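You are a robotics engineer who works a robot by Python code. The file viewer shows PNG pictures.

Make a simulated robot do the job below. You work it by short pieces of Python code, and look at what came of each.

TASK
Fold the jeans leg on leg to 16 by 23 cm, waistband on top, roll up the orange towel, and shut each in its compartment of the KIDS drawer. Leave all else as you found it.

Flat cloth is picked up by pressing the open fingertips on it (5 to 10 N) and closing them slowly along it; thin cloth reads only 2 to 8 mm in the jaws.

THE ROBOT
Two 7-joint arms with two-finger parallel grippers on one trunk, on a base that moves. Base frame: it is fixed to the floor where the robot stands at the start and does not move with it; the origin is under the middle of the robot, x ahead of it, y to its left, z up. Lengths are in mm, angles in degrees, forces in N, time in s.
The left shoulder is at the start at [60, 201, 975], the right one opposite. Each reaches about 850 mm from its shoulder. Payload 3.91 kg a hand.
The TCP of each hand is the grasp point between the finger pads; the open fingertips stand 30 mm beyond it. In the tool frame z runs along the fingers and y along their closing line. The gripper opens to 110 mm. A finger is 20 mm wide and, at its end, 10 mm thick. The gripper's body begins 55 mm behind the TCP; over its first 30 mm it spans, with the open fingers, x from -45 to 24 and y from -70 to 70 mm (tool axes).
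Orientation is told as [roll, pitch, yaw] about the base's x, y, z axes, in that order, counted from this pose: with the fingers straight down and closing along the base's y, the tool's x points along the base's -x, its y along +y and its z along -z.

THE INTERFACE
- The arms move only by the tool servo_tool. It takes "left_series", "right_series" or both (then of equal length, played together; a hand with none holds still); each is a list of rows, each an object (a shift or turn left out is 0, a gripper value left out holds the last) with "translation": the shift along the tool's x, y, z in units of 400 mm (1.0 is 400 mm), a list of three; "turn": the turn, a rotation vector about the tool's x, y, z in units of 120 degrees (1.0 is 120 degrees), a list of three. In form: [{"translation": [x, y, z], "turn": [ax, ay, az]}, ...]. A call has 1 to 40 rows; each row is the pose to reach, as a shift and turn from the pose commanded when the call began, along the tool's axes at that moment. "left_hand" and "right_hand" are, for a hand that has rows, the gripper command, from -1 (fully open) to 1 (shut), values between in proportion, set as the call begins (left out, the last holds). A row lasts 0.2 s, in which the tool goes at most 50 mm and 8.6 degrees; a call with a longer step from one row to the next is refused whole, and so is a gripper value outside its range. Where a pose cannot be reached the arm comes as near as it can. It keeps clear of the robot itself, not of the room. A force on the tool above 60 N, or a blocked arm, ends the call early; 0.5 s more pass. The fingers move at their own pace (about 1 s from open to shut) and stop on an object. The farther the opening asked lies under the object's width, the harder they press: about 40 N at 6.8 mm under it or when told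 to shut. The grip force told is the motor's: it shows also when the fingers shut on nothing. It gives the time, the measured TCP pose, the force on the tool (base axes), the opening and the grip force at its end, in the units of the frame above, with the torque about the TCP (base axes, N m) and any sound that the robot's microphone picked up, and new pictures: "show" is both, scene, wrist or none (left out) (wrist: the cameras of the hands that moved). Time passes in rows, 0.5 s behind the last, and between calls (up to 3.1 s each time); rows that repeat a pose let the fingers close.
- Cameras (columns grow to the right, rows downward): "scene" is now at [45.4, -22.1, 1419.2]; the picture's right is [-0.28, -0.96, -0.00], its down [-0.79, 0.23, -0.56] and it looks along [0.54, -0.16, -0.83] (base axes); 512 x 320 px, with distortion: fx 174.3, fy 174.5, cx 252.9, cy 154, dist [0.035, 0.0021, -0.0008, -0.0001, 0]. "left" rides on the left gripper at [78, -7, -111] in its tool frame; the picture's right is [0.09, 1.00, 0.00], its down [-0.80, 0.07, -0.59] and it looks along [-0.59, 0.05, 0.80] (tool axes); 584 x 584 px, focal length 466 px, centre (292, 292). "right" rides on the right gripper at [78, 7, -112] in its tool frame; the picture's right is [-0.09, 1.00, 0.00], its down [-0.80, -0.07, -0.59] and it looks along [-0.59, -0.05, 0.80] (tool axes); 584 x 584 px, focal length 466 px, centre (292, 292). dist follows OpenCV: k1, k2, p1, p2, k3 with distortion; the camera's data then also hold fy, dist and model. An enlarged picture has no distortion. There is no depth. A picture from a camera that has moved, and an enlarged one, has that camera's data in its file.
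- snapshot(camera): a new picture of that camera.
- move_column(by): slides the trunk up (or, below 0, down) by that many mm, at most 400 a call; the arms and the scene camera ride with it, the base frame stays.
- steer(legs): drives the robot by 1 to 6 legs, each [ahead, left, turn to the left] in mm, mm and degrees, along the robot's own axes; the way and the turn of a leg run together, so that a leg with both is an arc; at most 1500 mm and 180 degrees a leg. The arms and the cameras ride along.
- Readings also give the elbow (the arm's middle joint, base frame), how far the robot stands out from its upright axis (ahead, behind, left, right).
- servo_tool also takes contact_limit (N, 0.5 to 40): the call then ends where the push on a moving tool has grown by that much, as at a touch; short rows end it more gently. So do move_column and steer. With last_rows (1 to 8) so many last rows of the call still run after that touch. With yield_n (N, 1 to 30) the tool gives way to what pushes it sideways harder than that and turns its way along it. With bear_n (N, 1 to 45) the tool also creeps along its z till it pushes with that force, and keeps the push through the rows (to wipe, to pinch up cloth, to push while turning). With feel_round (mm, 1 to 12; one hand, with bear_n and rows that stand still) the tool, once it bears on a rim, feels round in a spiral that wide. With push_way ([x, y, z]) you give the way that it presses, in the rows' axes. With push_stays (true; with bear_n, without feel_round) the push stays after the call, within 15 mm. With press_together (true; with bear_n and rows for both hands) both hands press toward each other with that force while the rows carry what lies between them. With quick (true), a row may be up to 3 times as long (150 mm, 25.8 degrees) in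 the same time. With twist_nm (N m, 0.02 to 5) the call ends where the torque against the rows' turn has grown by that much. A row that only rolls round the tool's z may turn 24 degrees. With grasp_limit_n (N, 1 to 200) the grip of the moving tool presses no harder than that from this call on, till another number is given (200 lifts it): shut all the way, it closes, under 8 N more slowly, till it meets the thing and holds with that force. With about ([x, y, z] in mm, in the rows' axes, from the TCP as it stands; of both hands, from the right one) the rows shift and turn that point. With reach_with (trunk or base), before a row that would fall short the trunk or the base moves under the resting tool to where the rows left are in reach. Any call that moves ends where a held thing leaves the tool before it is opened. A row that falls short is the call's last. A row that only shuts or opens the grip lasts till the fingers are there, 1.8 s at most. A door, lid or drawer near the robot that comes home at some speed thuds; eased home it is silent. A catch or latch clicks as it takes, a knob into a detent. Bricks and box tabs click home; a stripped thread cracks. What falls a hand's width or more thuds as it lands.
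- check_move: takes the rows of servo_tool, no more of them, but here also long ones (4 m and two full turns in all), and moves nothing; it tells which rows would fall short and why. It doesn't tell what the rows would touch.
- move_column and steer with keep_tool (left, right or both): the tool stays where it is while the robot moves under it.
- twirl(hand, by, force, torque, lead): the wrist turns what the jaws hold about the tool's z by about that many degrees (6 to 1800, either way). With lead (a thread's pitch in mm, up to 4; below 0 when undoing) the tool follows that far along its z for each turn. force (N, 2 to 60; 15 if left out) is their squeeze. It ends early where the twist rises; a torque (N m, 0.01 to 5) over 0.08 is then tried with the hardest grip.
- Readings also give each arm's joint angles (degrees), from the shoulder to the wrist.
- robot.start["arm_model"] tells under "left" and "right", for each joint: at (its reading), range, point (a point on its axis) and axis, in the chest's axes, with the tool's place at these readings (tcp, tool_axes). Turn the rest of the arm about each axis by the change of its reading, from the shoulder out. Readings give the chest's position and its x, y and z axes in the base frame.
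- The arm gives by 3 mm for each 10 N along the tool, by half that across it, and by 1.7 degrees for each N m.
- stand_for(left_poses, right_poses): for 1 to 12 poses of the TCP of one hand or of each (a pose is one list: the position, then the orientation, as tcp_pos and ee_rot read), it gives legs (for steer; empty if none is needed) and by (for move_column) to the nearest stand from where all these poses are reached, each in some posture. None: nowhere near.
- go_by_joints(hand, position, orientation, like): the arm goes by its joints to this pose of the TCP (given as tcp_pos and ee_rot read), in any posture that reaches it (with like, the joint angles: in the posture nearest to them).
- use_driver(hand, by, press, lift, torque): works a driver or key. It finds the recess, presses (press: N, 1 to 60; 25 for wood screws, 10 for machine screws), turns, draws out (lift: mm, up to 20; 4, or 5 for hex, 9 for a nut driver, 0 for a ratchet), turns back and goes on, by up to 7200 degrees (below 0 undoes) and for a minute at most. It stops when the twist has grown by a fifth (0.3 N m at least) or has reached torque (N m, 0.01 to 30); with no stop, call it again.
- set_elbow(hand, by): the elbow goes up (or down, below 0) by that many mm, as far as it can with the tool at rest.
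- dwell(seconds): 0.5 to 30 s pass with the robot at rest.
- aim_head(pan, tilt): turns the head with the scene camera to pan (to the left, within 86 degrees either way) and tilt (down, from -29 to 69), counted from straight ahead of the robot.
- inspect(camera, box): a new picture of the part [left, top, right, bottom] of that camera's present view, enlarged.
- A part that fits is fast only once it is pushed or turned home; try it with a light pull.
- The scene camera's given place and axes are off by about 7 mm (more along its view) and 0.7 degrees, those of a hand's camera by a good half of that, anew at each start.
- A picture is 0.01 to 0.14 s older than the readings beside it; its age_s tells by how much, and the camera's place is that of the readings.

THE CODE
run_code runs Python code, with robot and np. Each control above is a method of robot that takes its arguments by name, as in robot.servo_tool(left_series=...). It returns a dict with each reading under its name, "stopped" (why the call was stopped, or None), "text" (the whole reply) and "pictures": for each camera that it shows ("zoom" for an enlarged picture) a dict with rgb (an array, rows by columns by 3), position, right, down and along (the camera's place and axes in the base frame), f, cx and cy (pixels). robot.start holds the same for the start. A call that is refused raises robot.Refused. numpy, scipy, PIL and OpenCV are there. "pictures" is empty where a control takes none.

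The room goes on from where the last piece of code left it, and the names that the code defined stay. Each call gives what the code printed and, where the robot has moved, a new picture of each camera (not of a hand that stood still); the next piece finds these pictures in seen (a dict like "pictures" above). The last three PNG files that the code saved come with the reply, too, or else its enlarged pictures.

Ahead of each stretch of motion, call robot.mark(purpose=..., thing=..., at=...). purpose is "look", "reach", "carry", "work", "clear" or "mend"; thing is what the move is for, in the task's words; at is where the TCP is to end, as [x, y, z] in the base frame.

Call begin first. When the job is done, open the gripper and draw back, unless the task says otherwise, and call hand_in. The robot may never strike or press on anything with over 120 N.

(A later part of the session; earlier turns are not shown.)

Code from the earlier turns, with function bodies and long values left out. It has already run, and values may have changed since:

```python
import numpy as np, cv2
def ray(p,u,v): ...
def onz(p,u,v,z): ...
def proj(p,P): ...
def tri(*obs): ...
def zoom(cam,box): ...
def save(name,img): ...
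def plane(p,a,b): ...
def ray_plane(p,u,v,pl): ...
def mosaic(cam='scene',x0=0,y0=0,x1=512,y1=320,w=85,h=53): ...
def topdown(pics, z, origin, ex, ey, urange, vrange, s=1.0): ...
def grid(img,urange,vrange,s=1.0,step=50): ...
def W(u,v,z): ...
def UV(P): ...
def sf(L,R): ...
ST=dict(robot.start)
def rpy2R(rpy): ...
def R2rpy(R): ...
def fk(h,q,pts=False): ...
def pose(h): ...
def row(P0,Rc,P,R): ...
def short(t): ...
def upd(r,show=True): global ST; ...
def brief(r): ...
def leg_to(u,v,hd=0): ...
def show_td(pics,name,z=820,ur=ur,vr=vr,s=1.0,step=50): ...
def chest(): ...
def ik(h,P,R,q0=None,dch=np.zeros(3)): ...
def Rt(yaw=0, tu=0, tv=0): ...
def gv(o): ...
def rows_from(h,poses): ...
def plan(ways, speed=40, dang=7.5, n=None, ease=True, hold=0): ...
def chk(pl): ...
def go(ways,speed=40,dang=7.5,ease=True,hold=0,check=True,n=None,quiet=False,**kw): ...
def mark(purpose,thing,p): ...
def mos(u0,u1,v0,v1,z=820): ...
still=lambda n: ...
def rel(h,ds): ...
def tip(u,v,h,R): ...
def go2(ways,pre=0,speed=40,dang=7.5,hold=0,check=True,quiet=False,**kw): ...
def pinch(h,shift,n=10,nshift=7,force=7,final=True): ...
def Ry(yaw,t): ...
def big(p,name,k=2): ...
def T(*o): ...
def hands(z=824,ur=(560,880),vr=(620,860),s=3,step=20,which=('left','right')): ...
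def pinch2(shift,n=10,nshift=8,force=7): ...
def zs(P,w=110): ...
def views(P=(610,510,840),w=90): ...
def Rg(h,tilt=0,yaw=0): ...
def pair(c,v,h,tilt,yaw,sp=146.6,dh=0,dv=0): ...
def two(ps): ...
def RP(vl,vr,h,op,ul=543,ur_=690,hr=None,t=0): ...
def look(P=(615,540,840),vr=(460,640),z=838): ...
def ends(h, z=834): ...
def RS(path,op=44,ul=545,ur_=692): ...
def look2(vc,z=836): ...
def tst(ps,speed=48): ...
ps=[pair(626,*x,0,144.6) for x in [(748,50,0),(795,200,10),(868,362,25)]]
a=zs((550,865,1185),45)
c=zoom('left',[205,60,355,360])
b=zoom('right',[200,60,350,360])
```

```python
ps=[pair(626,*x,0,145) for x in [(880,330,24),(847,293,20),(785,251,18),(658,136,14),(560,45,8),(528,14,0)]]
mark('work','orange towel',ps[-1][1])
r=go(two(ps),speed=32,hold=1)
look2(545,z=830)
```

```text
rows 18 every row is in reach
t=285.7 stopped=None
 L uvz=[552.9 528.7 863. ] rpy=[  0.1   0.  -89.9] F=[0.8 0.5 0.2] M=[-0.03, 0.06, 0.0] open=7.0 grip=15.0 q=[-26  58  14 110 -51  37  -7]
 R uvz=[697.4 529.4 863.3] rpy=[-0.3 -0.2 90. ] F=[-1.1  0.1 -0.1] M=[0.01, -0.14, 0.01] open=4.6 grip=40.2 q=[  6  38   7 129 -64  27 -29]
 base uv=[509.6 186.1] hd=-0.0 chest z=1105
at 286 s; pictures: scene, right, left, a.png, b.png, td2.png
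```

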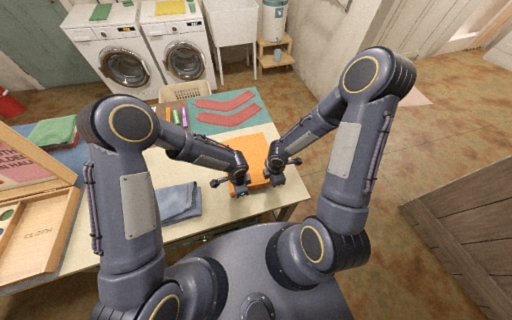

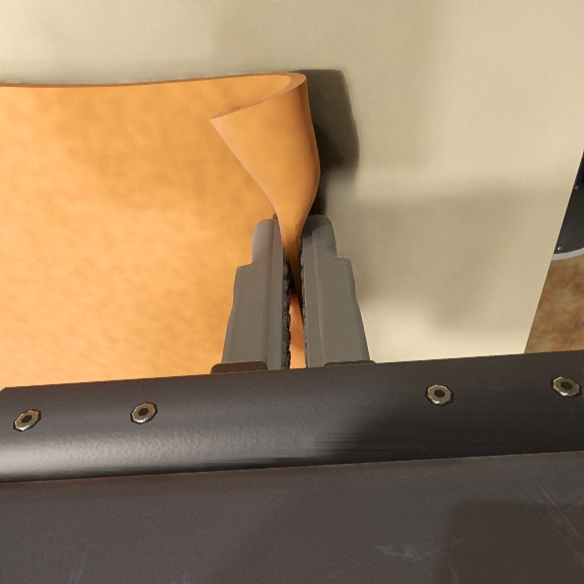

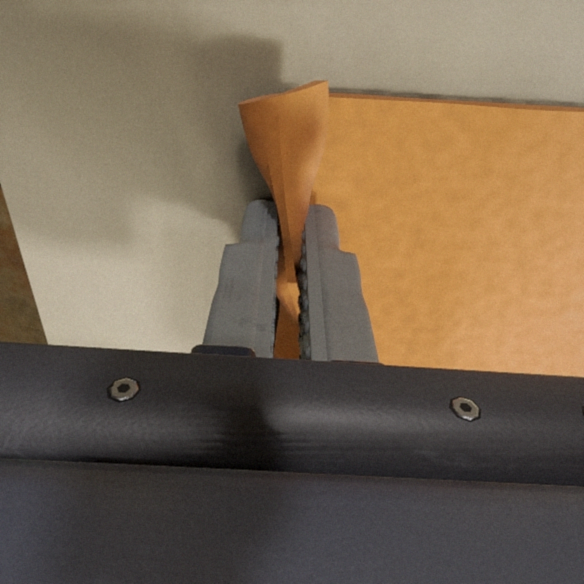

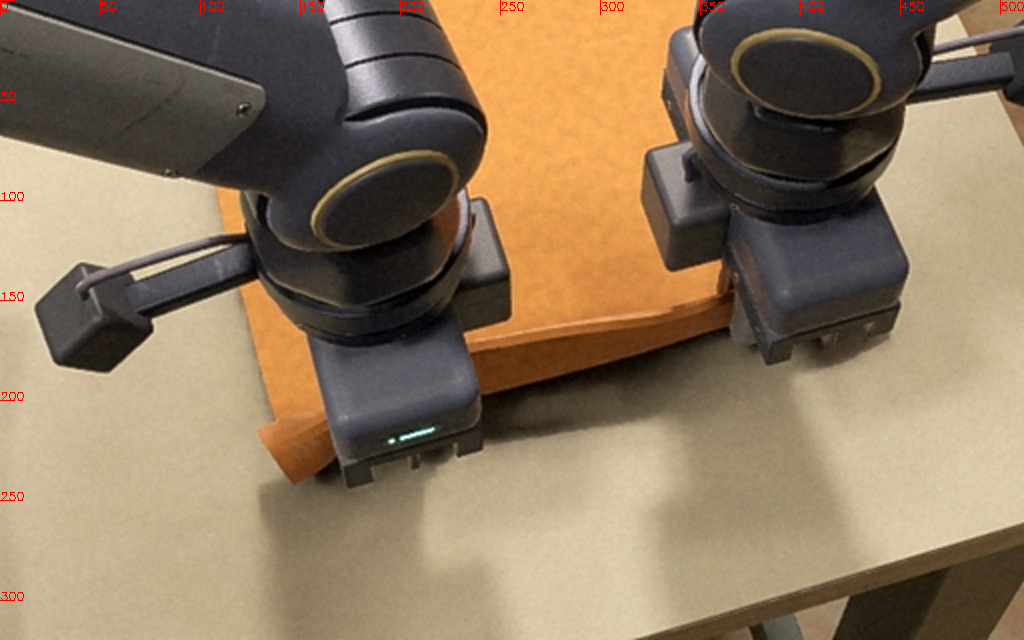

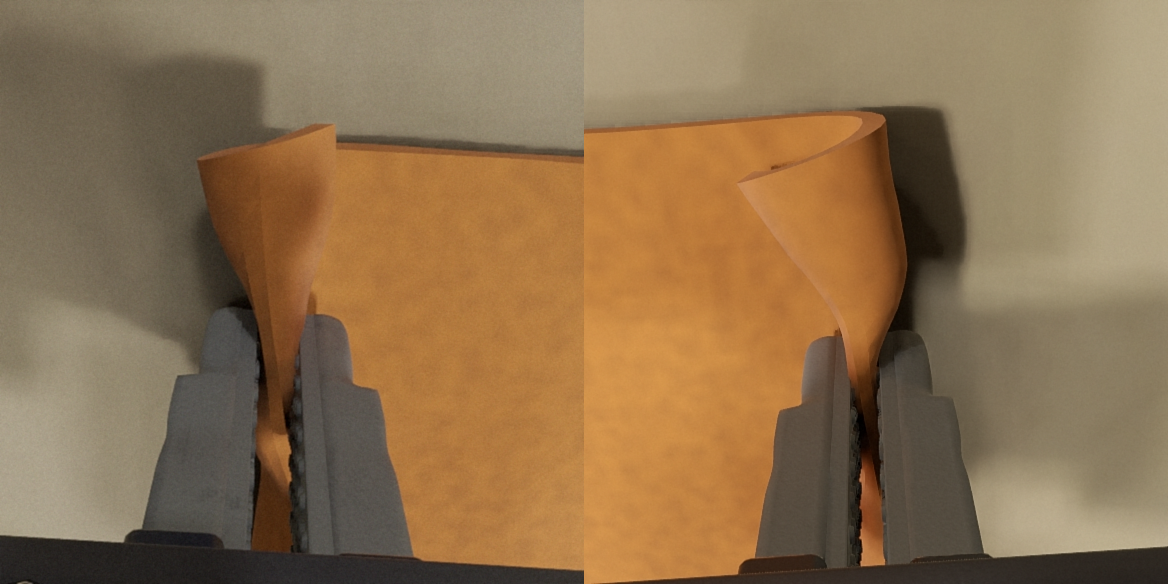

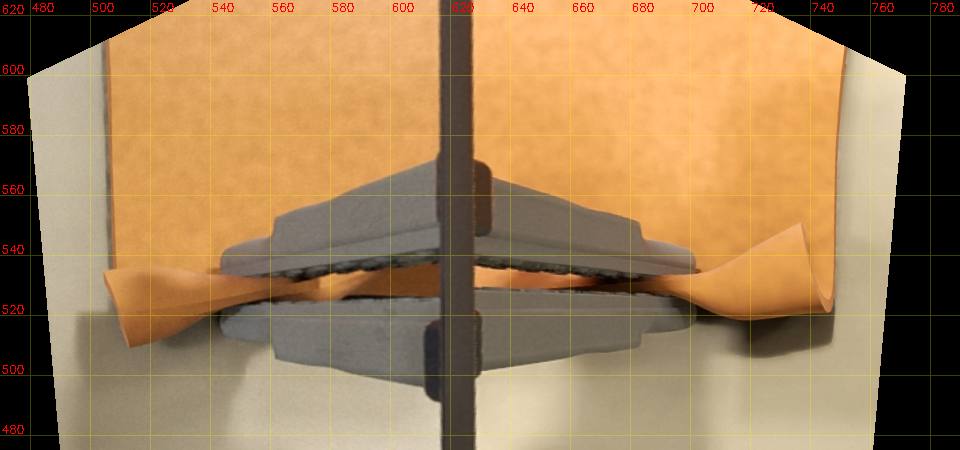

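```python
ps=[pair(625.5,529,8,-3,0,145)]
mark('work','orange towel',ps[-1][1])
r=go(two(ps),speed=8,quiet=True)
ps=[pair(625.5,537,8,-3,0,145)]
r=go2(two(ps),pre=1,speed=5,hold=2,left_hand=gv(21),right_hand=gv(21))
look2(545,z=832)
```

```text
rows 2 every row is in reach
rows 6 every row is in reach
t=288.4 stopped=None
 L uvz=[552.6 539.1 858.1] rpy=[ -3.1   0.2 -90.1] F=[ 0.2  0.  -0.4] M=[0.03, 0.04, 0.01] open=20.9 grip=0.1 q=[-22  60  16 106 -48  41 -13]
 R uvz=[697.5 538.6 857.6] rpy=[ 3.3  0.3 90. ] F=[-0.3  0.2 -0.2] M=[-0.06, 0.02, 0.01] open=20.6 grip=0.1 q=[  9  41  10 124 -58  32 -36]
 base uv=[509.6 186.1] hd=-0.0 chest z=1105
at 288 s; pictures: scene, right, left, a.png, b.png, td2.png
```

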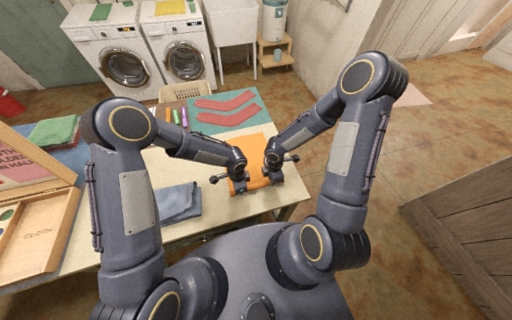

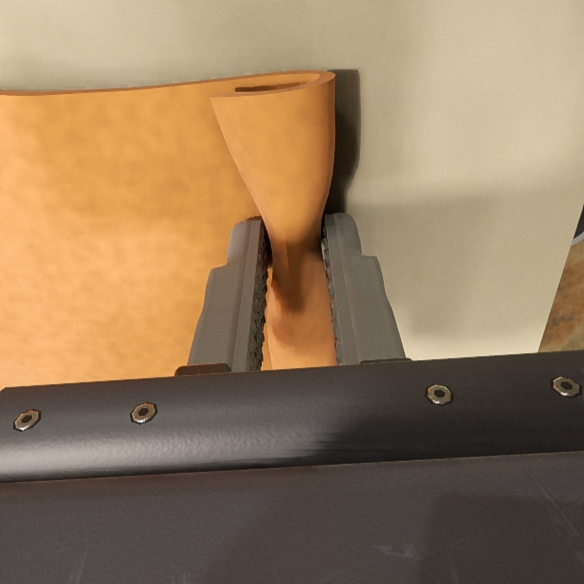

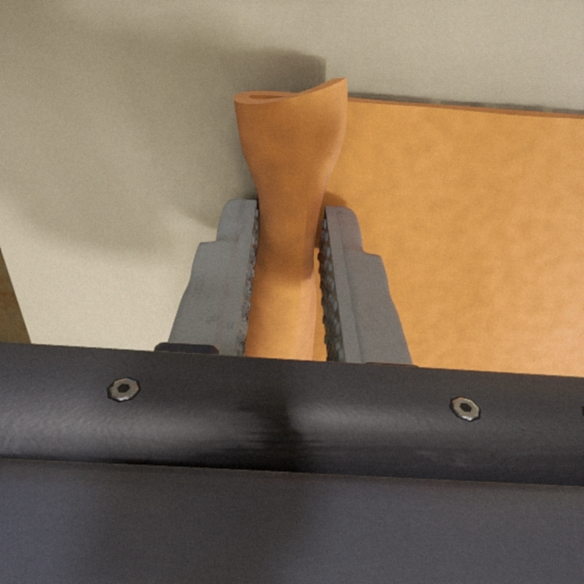

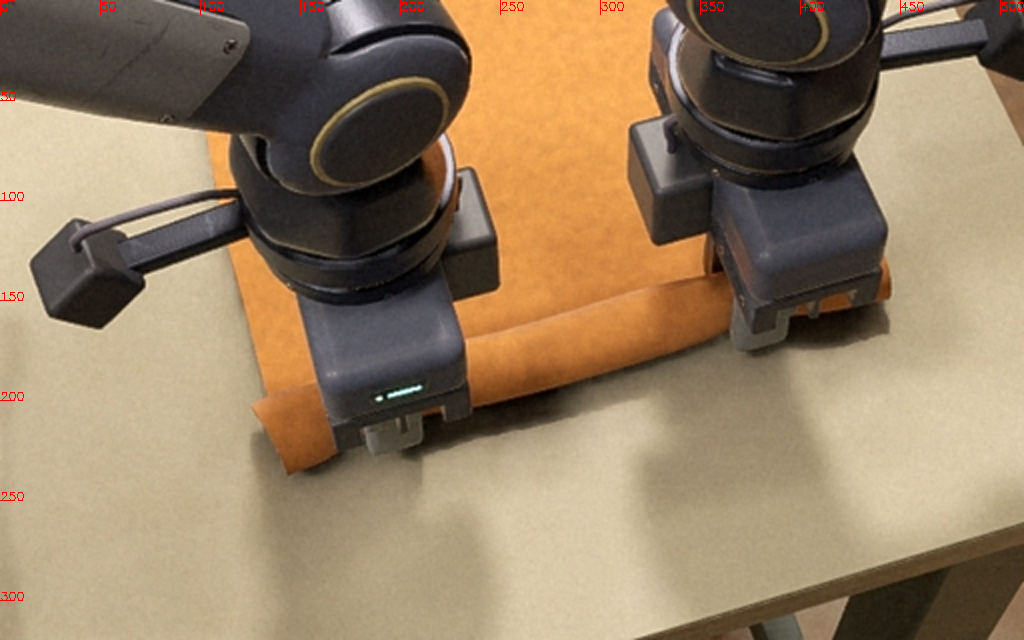

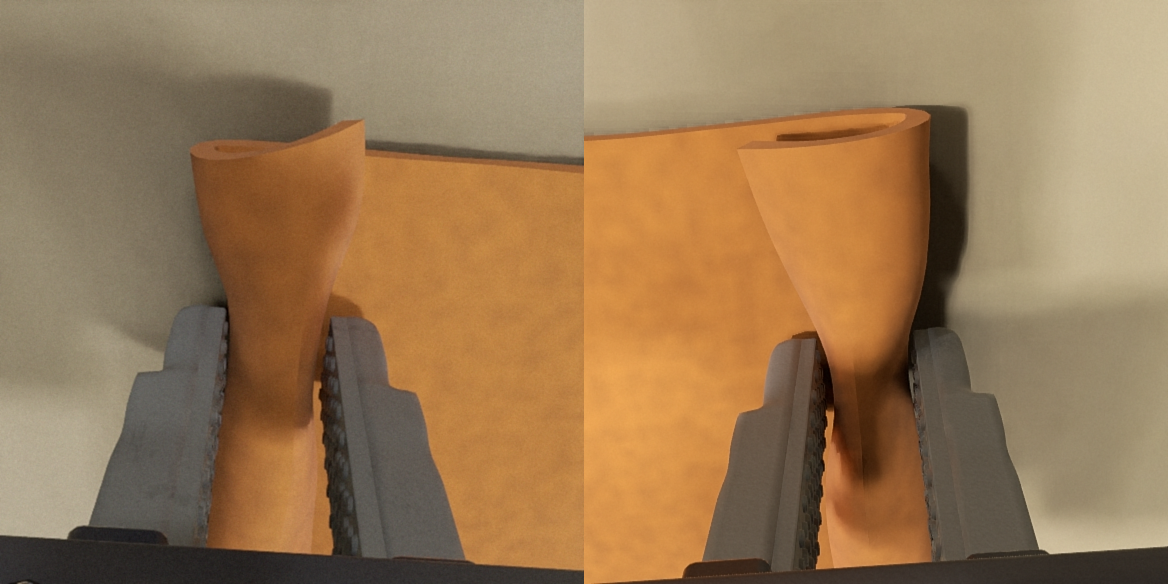

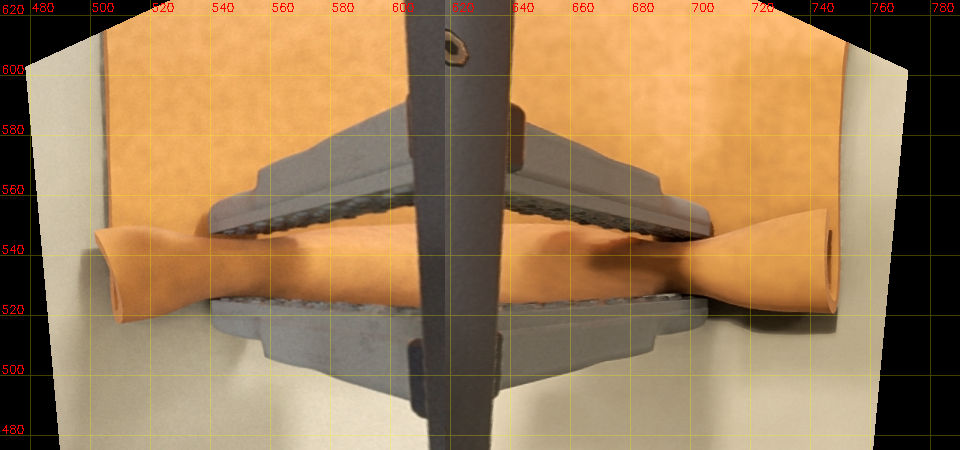

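```python
a=zs((530,535,835),42);big(a,'a.png')
c=zoom('left',[205,60,375,360]);b=zoom('right',[190,60,360,360])
big(c,'b.png');big(b,'c.png')
```

```text
at 288 s; pictures: a.png, b.png, c.png
```

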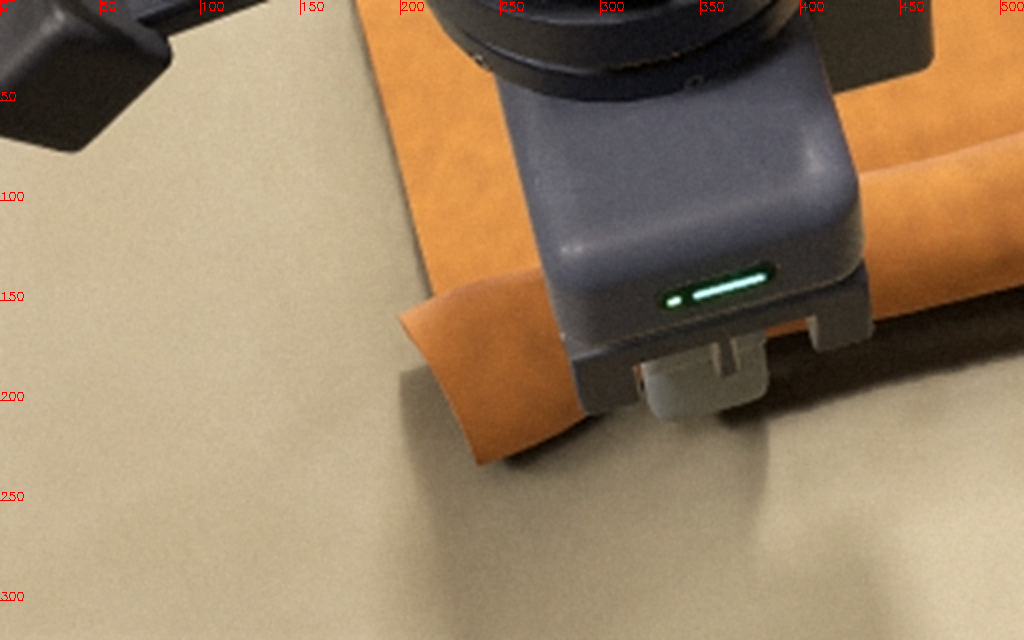

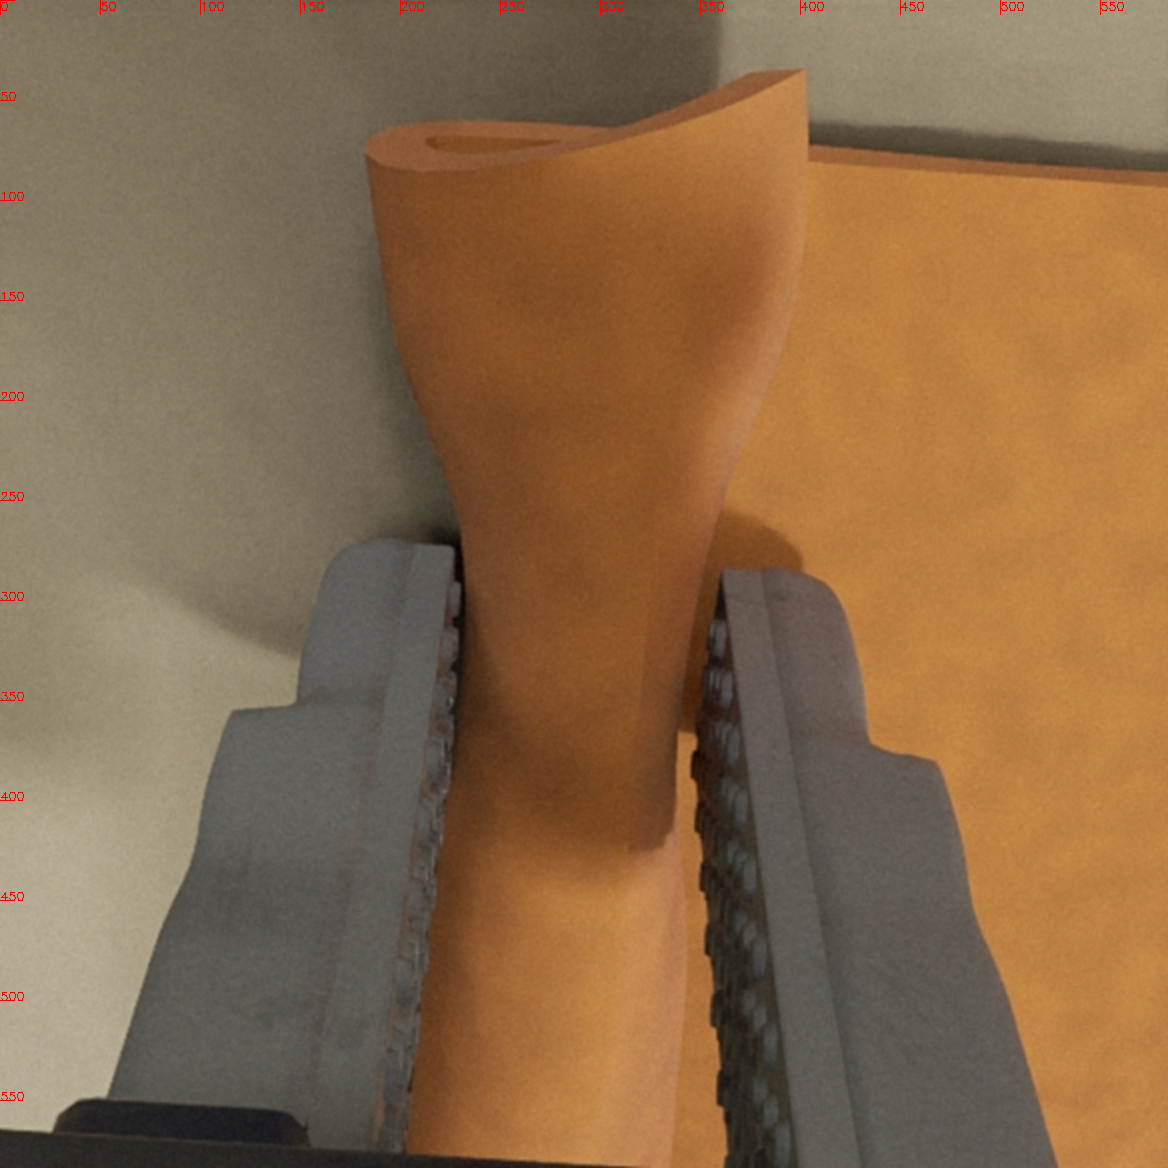

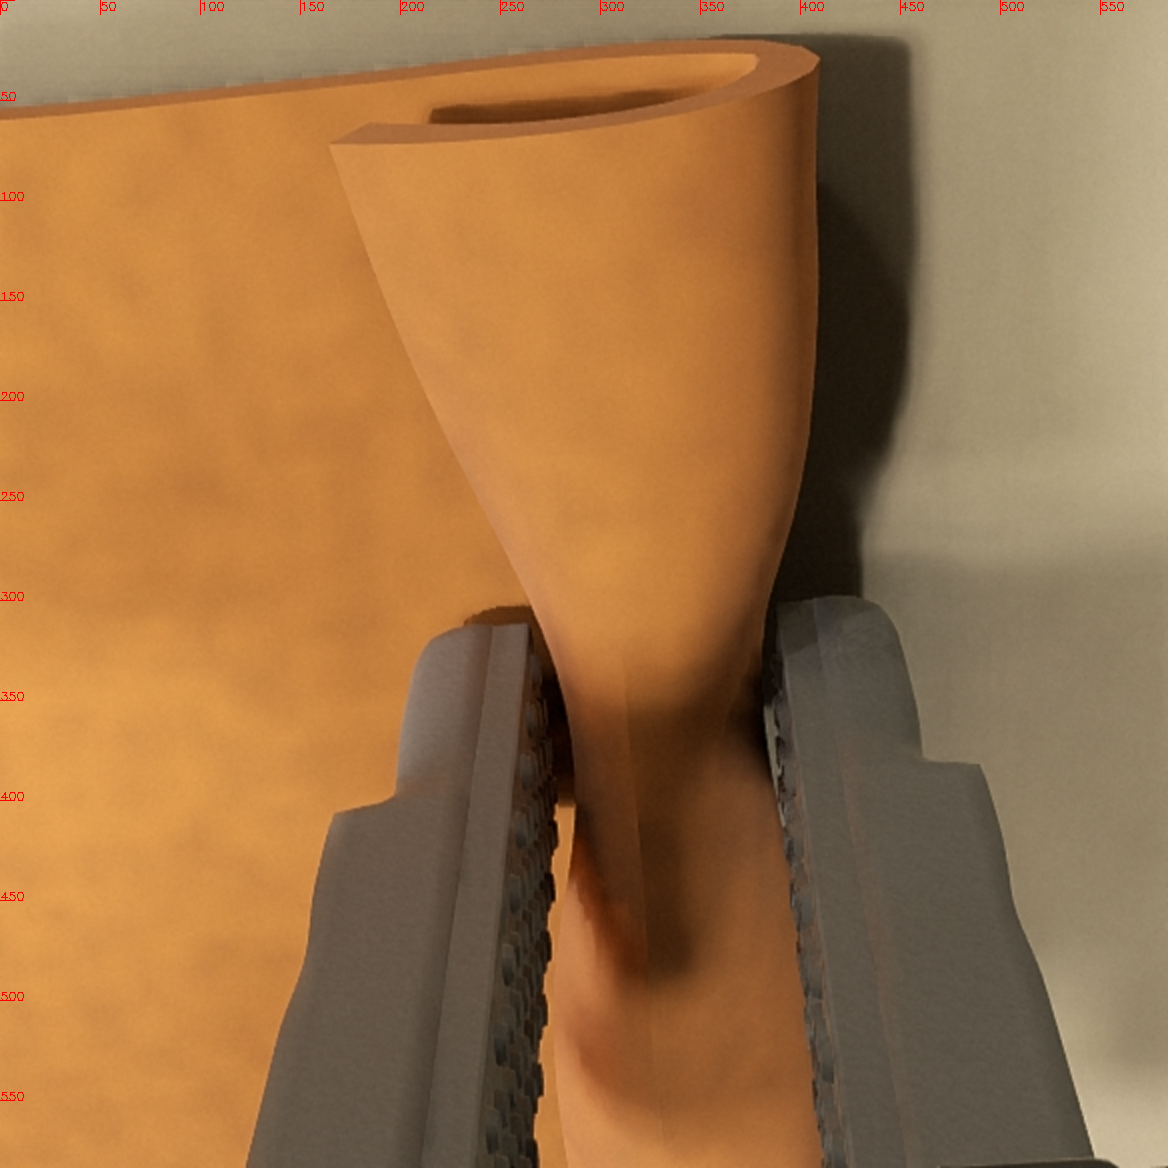

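```python
R0=526.7;UL,UR=552.8,697.6
ps=[RP(R0+d,R0+d,h,36,UL,UR) for d,h in [(0,10),(4,14),(11,17),(21,18)]]
mark('work','orange towel',ps[-1][1])
r=go(two(ps),speed=6,left_hand=gv(36),right_hand=gv(36))
look2(560,z=834)
```

```text
Traceback (most recent call last):
  File "code75", line 3, in RP
    return tip(ul,vl+op/2,h,Rg('left',t)),tip(ur_,vr+op/2,h if hr is None else hr,Rg('right',t))
                            ~~^^^^^^^^^^
  File "code66", line 2, in Rg
    def Rg(h,tilt=0,yaw=0): return Rot.from_rotvec(TZ*np.radians(yaw)).as_matrix()@Rt(-90 if h=='left' else 90,tilt)
                                                                                   ~~^^^^^^^^^^^^^^^^^^^^^^^^^^^^^^^
  File "code14", line 19, in Rt
    return Rot.from_rotvec(TV*np.radians(tv)).as_matrix()@Rot.from_rotvec(TU*np.radians(tu)).as_matrix()@rpy2R([0,0,TH+yaw])
                                                                                                         ~~~~~^^^^^^^^^^^^^^
  File "code8", line 5, in rpy2R
    def rpy2R(rpy): return Rot.from_euler('xyz',rpy,degrees=True).as_matrix()@R0
                           ~~~~~~~~~~~~~~~~~~~~~~~~~~~~~~~~~~~~~~~~~~~~~~~~~~^~~
ValueError: matmul: Input operand 1 does not have enough dimensions (has 0, gufunc core with signature (n?,k),(k,m?)->(n?,m?) requires 1)
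at 288 s; pictures: none, as the robot has not moved
```

```python
R0=np.diag([-1.,1.,-1.])
print(np.round(pose('left')[1],2),np.round(Rg('left',-3),2))
assert np.allclose(pose('left')[1],Rg('left',-3),atol=0.03)
V0=526.7;UL,UR=552.8,697.6
ps=[RP(V0+d,V0+d,h,36,UL,UR) for d,h in [(0,10),(4,14),(11,17),(21,18)]]
mark('work','orange towel',ps[-1][1])
r=go(two(ps),speed=6,left_hand=gv(36),right_hand=gv(36))
look2(560,z=834)
```

```text
[[-0.3  0.9 -0.1]
 [ 0.9  0.3 -0. ]
 [ 0.  -0.1 -1. ]] [[-0.3  0.9 -0.1]
 [ 0.9  0.3 -0. ]
 [ 0.  -0.1 -1. ]]
rows 6 every row is in reach
t=289.9 stopped=None
 L uvz=[552.8 565.3 867.8] rpy=[ -0.2  -0.1 -90. ] F=[0.1 0.5 0. ] M=[-0.02, 0.07, 0.02] open=36.0 grip=0.0 q=[-22  59  16 104 -49  41 -14]
 R uvz=[698.5 565.5 868.2] rpy=[-0.2 -0.1 90. ] F=[-0.2  0.1 -0.1] M=[-0.02, 0.01, 0.0] open=35.4 grip=0.0 q=[  9  40  11 122 -58  32 -37]
 base uv=[509.6 186.1] hd=-0.0 chest z=1105
at 290 s; pictures: scene, right, left, a.png, b.png, td2.png
```

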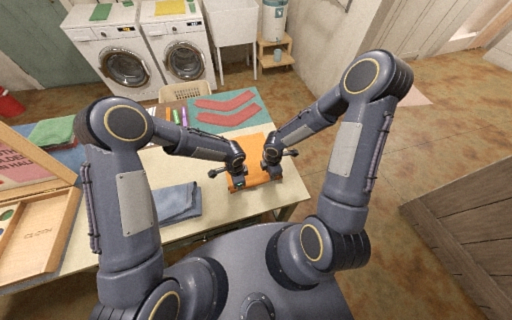

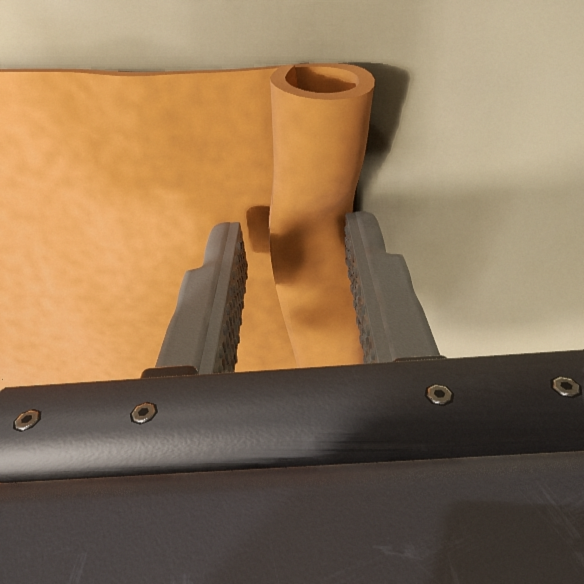

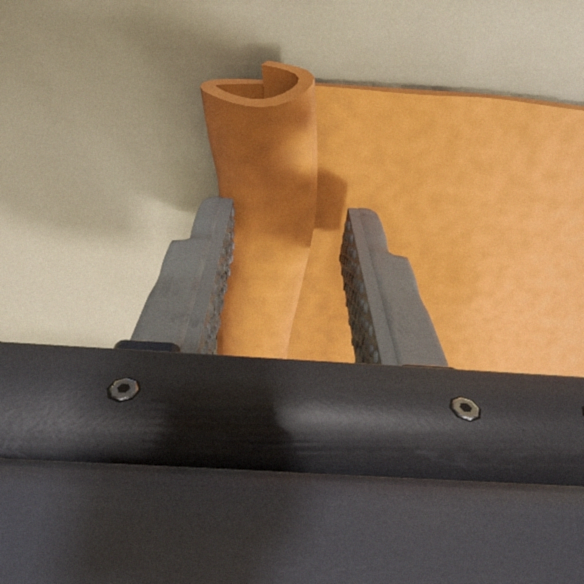

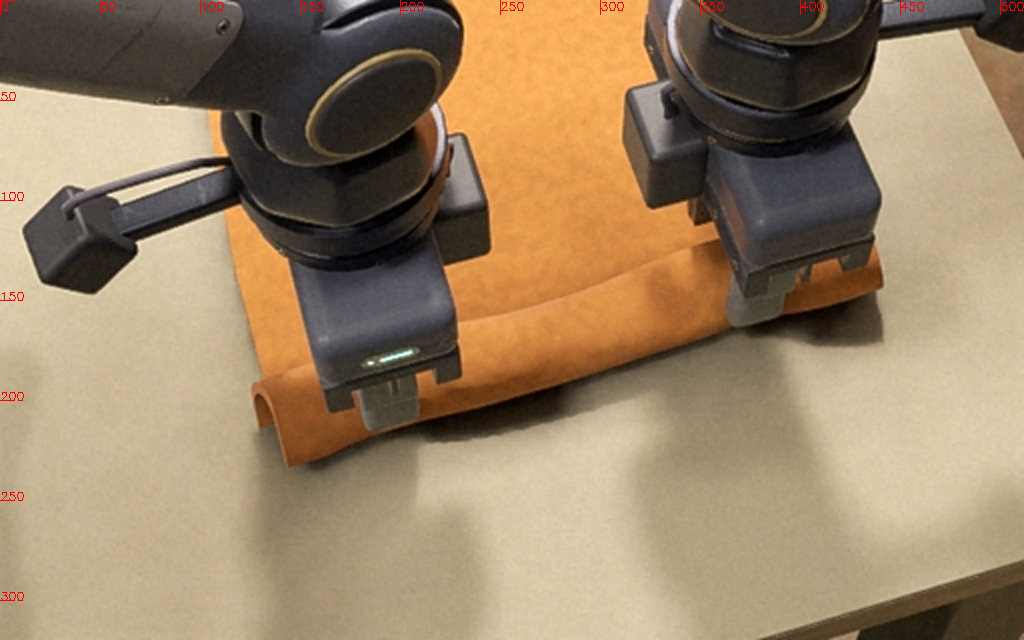

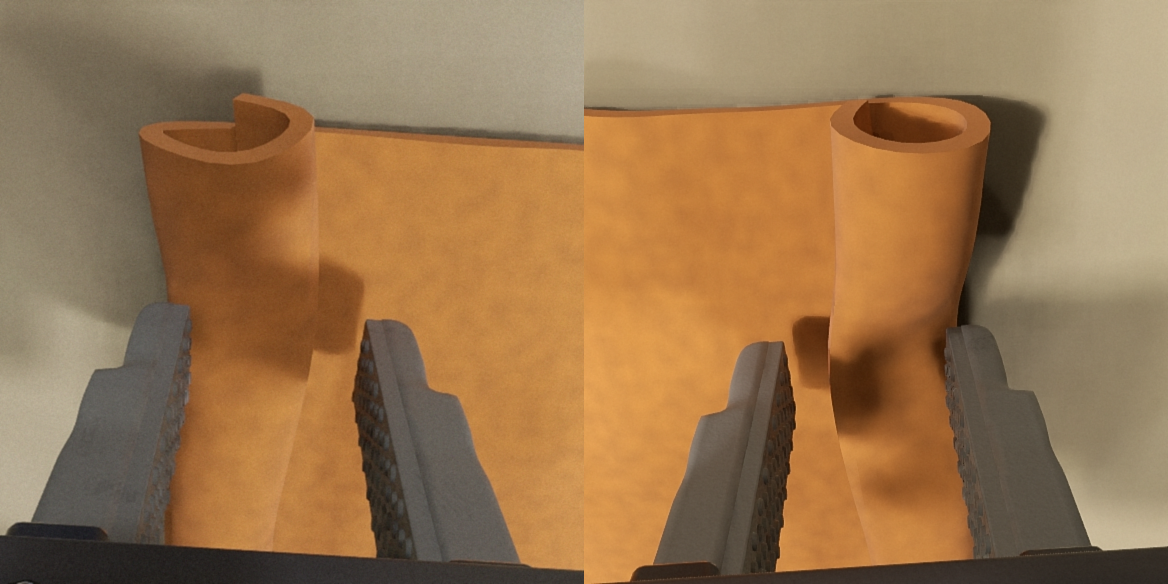

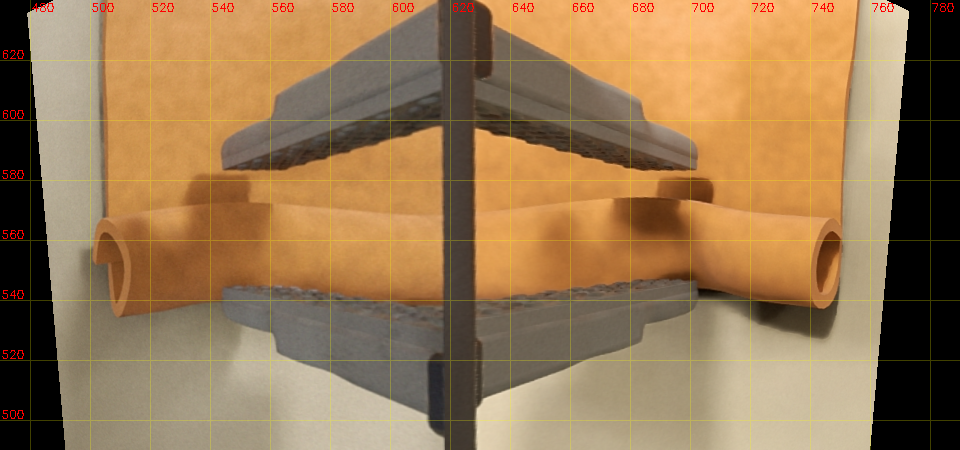

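```python
ps=[RP(V0+d,V0+d,h,36,UL,UR) for d,h in [(31,18),(39,17.7),(56,18.2)]]
mark('work','orange towel',ps[-1][1])
r=go(two(ps),speed=6)
look2(585,z=834)
```

```text
rows 7 every row is in reach
t=291.7 stopped=None
 L uvz=[552.5 600.5 868.4] rpy=[  0.2  -0.2 -90. ] F=[0.4 0.2 0.1] M=[0.04, 0.05, 0.02] open=36.0 grip=0.1 q=[-20  60  16  98 -48  44 -20]
 R uvz=[697.1 600.8 868. ] rpy=[ 0.   0.3 90. ] F=[-0.2 -0.  -0.3] M=[-0.03, -0.01, 0.01] open=35.4 grip=0.0 q=[ 10  43  13 114 -54  37 -42]
 base uv=[509.6 186.1] hd=-0.0 chest z=1105
at 292 s; pictures: scene, right, left, a.png, b.png, td2.png
```

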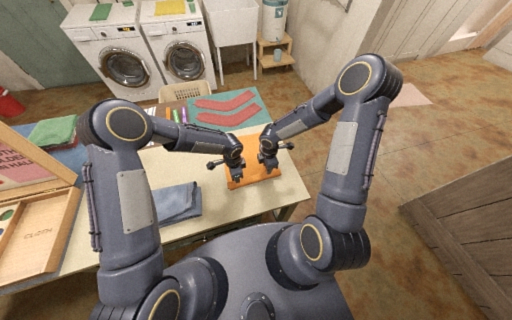

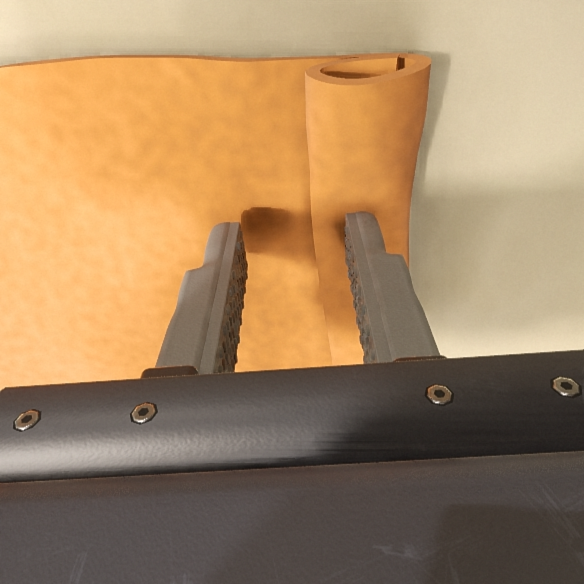

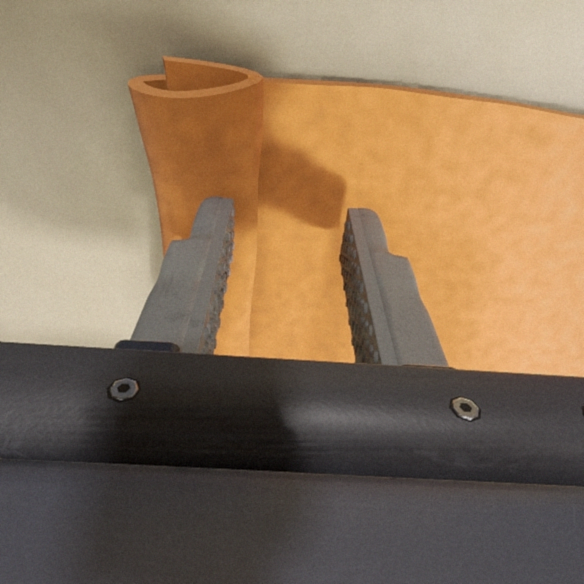

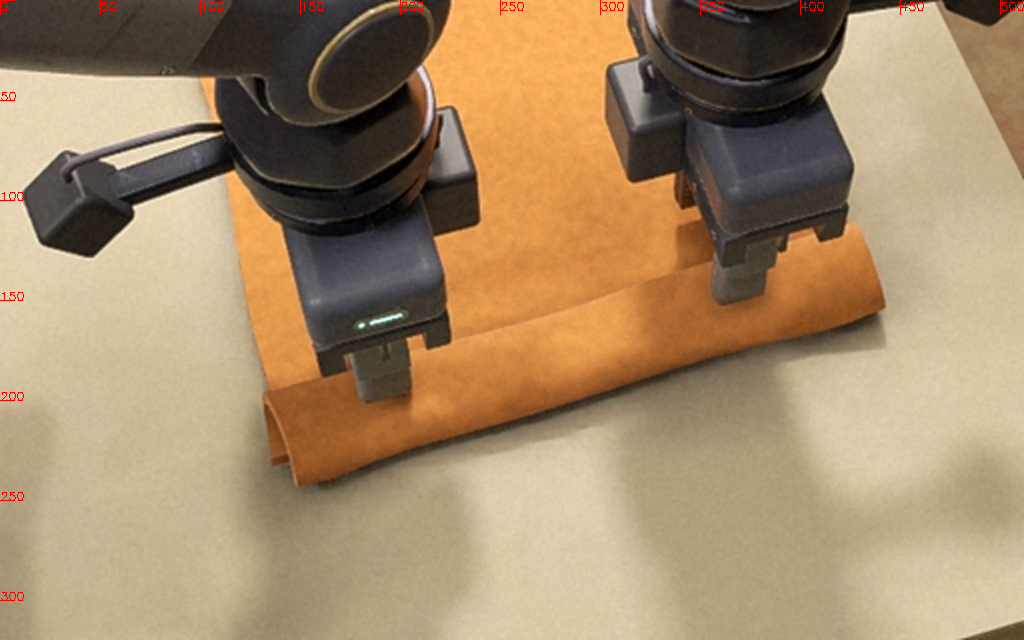

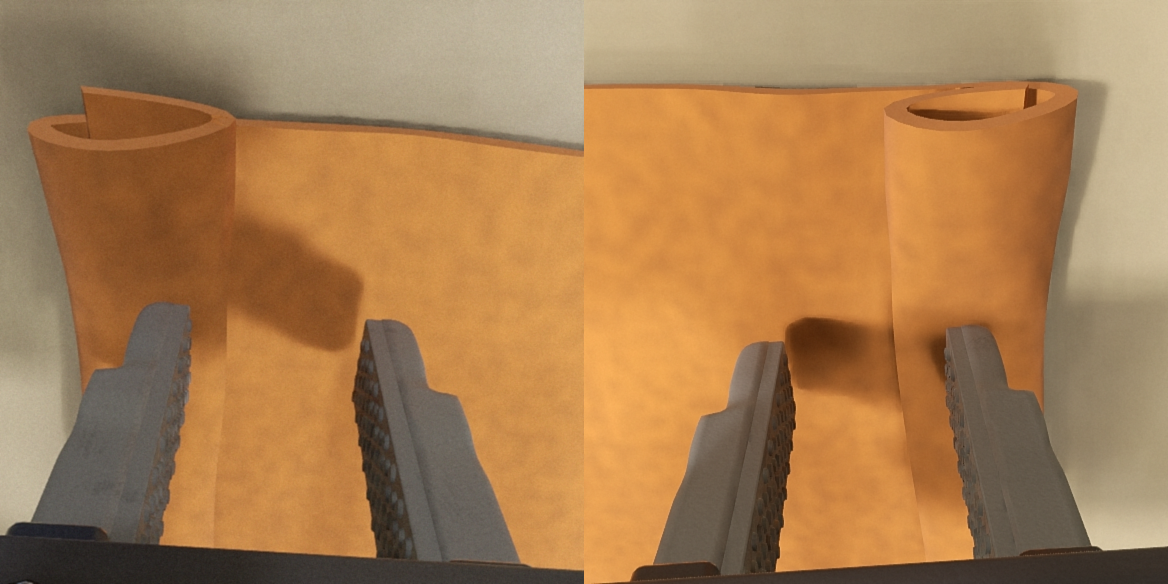

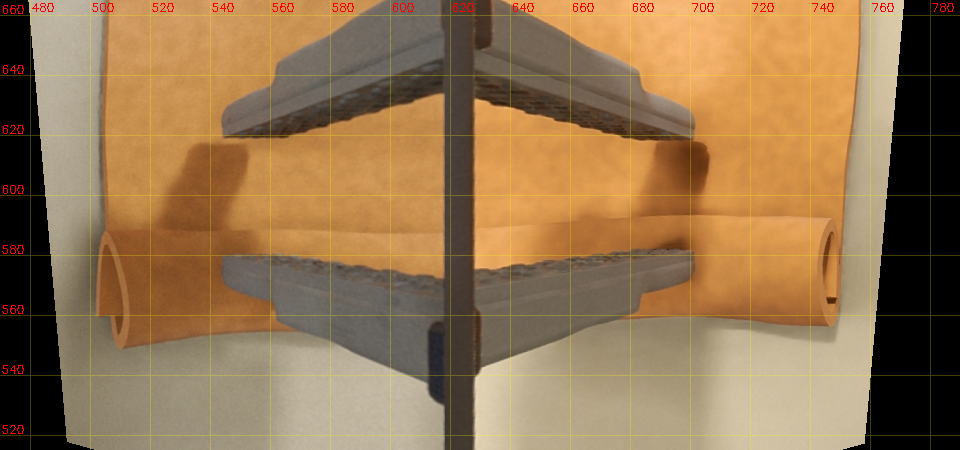

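```python
w=[tip(UL,601,27,Rg('left',0)),tip(UL,590,30,Rg('left',2)),tip(UL,569,27,Rg('left',6))]
mark('reach','orange towel',w[-1])
r=go2({'left':w},speed=14,left_hand=gv(52))
def lk(h,vc,z=831):
    p=robot.snapshot(camera=h)['pictures'][h];t=UV(ST[h+'_tcp_pos'])
    ur_=(480,660) if h=='left' else (590,770)
    show_td([p],'td2.png',z=z,ur=ur_,vr=(vc-60,vc+70),s=5,step=10)
    a=zs((625,vc+40,830),110);big(a,'a.png')
lk('left',570)
```

```text
rows 5 every row is in reach
t=293.1 stopped=None
 L uvz=[552.8 566.5 876.9] rpy=[  6.1   0.1 -90. ] F=[-0.2  0.7  0. ] M=[-0.05, 0.09, 0.01] open=51.9 grip=0.1 q=[-28  56  11 108 -54  37  -7]
 R uvz=[697.1 600.7 867.9] rpy=[ 0.   0.3 90. ] F=[-0.1 -0.1 -0.2] M=[-0.02, -0.01, 0.0] open=35.4 grip=0.0 q=[ 10  43  13 114 -54  37 -42]
 base uv=[509.6 186.1] hd=-0.0 chest z=1105
at 293 s; pictures: scene, left, td2.png, a.png
```

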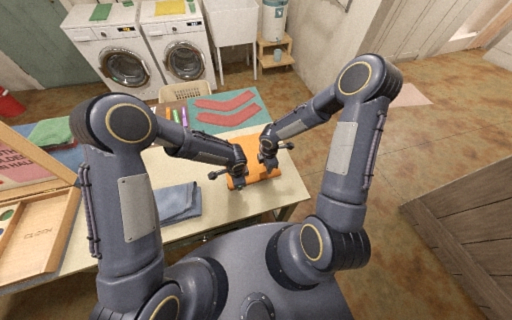

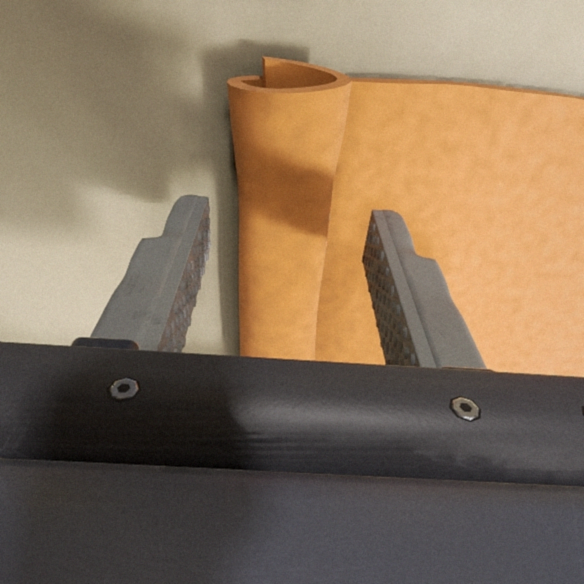

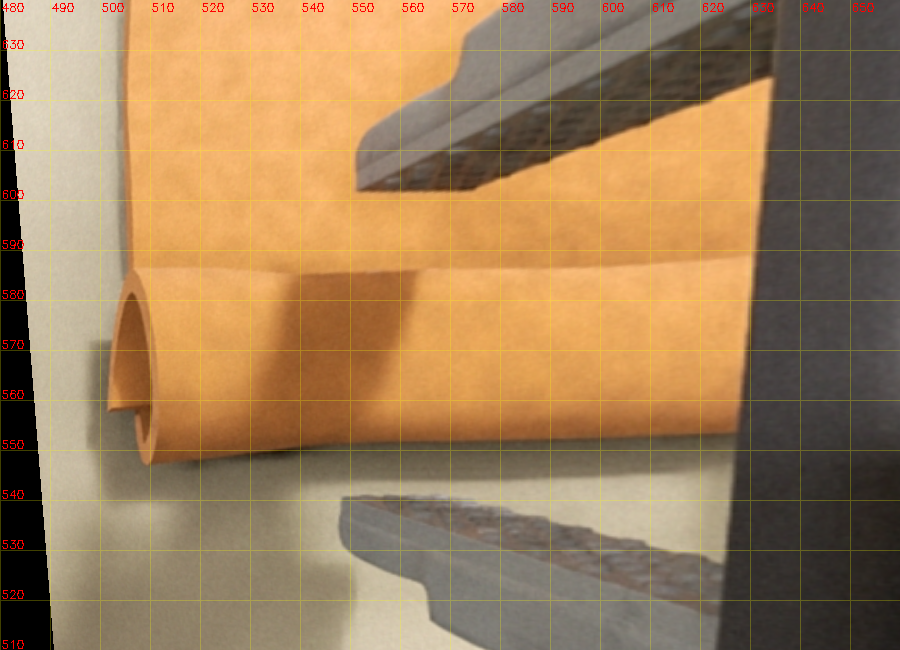

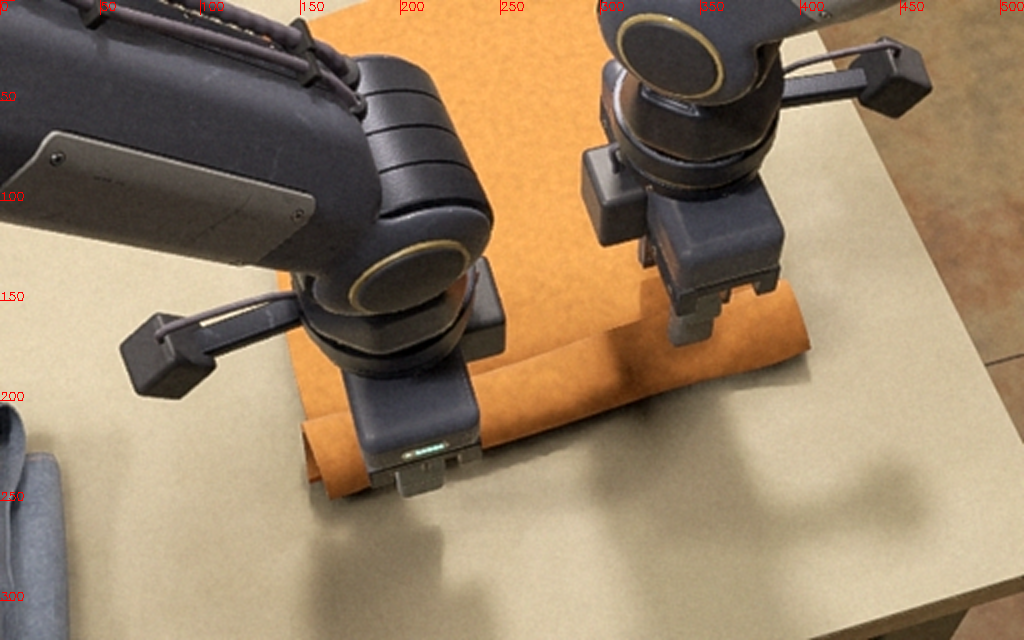

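```python
w=[tip(UL,568.5,5.6,Rg('left',6))]
mark('reach','orange towel',w[-1])
r=go({'left':w},speed=12,quiet=True)
r=go2({'left':[tip(UL,563.5,5.6,Rg('left',6))]},pre=1,speed=3,hold=1,left_hand=gv(21))
w=[tip(UR,601,27,Rg('right',0)),tip(UR,592,31,Rg('right',2)),tip(UR,572,28,Rg('right',6))]
mark('reach','orange towel',w[-1])
r=go2({'right':w},speed=14,right_hand=gv(52))
lk('right',573)
```

```text
rows 3 every row is in reach
rows 5 every row is in reach
t=295.9 stopped=None
 L uvz=[553.  560.5 855.3] rpy=[  6.    0.2 -90. ] F=[0.1 0.8 0.2] M=[-0.01, 0.08, 0.02] open=20.9 grip=1.0 q=[-29  59   9 108 -57  34  -4]
 R uvz=[697.  600.7 867.9] rpy=[ 0.   0.3 90. ] F=[-0.2 -0.  -0.2] M=[-0.03, 0.0, 0.01] open=35.4 grip=0.0 q=[ 10  43  13 114 -54  37 -42]
 base uv=[509.6 186.1] hd=-0.0 chest z=1105
rows 5 every row is in reach
t=297.5 stopped=None
 L uvz=[552.9 560.5 855.2] rpy=[  6.    0.2 -90. ] F=[0.2 0.8 0.2] M=[0.0, 0.09, 0.03] open=20.9 grip=0.3 q=[-29  59   9 108 -57  34  -4]
 R uvz=[697.3 568.6 877.9] rpy=[-6.  -0.3 89.9] F=[ 0.   0.  -0.2] M=[-0.01, 0.0, -0.01] open=52.5 grip=0.1 q=[  5  37   7 125 -65  26 -29]
 base uv=[509.6 186.1] hd=-0.0 chest z=1105
at 297 s; pictures: scene, right, left, td2.png, a.png
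```

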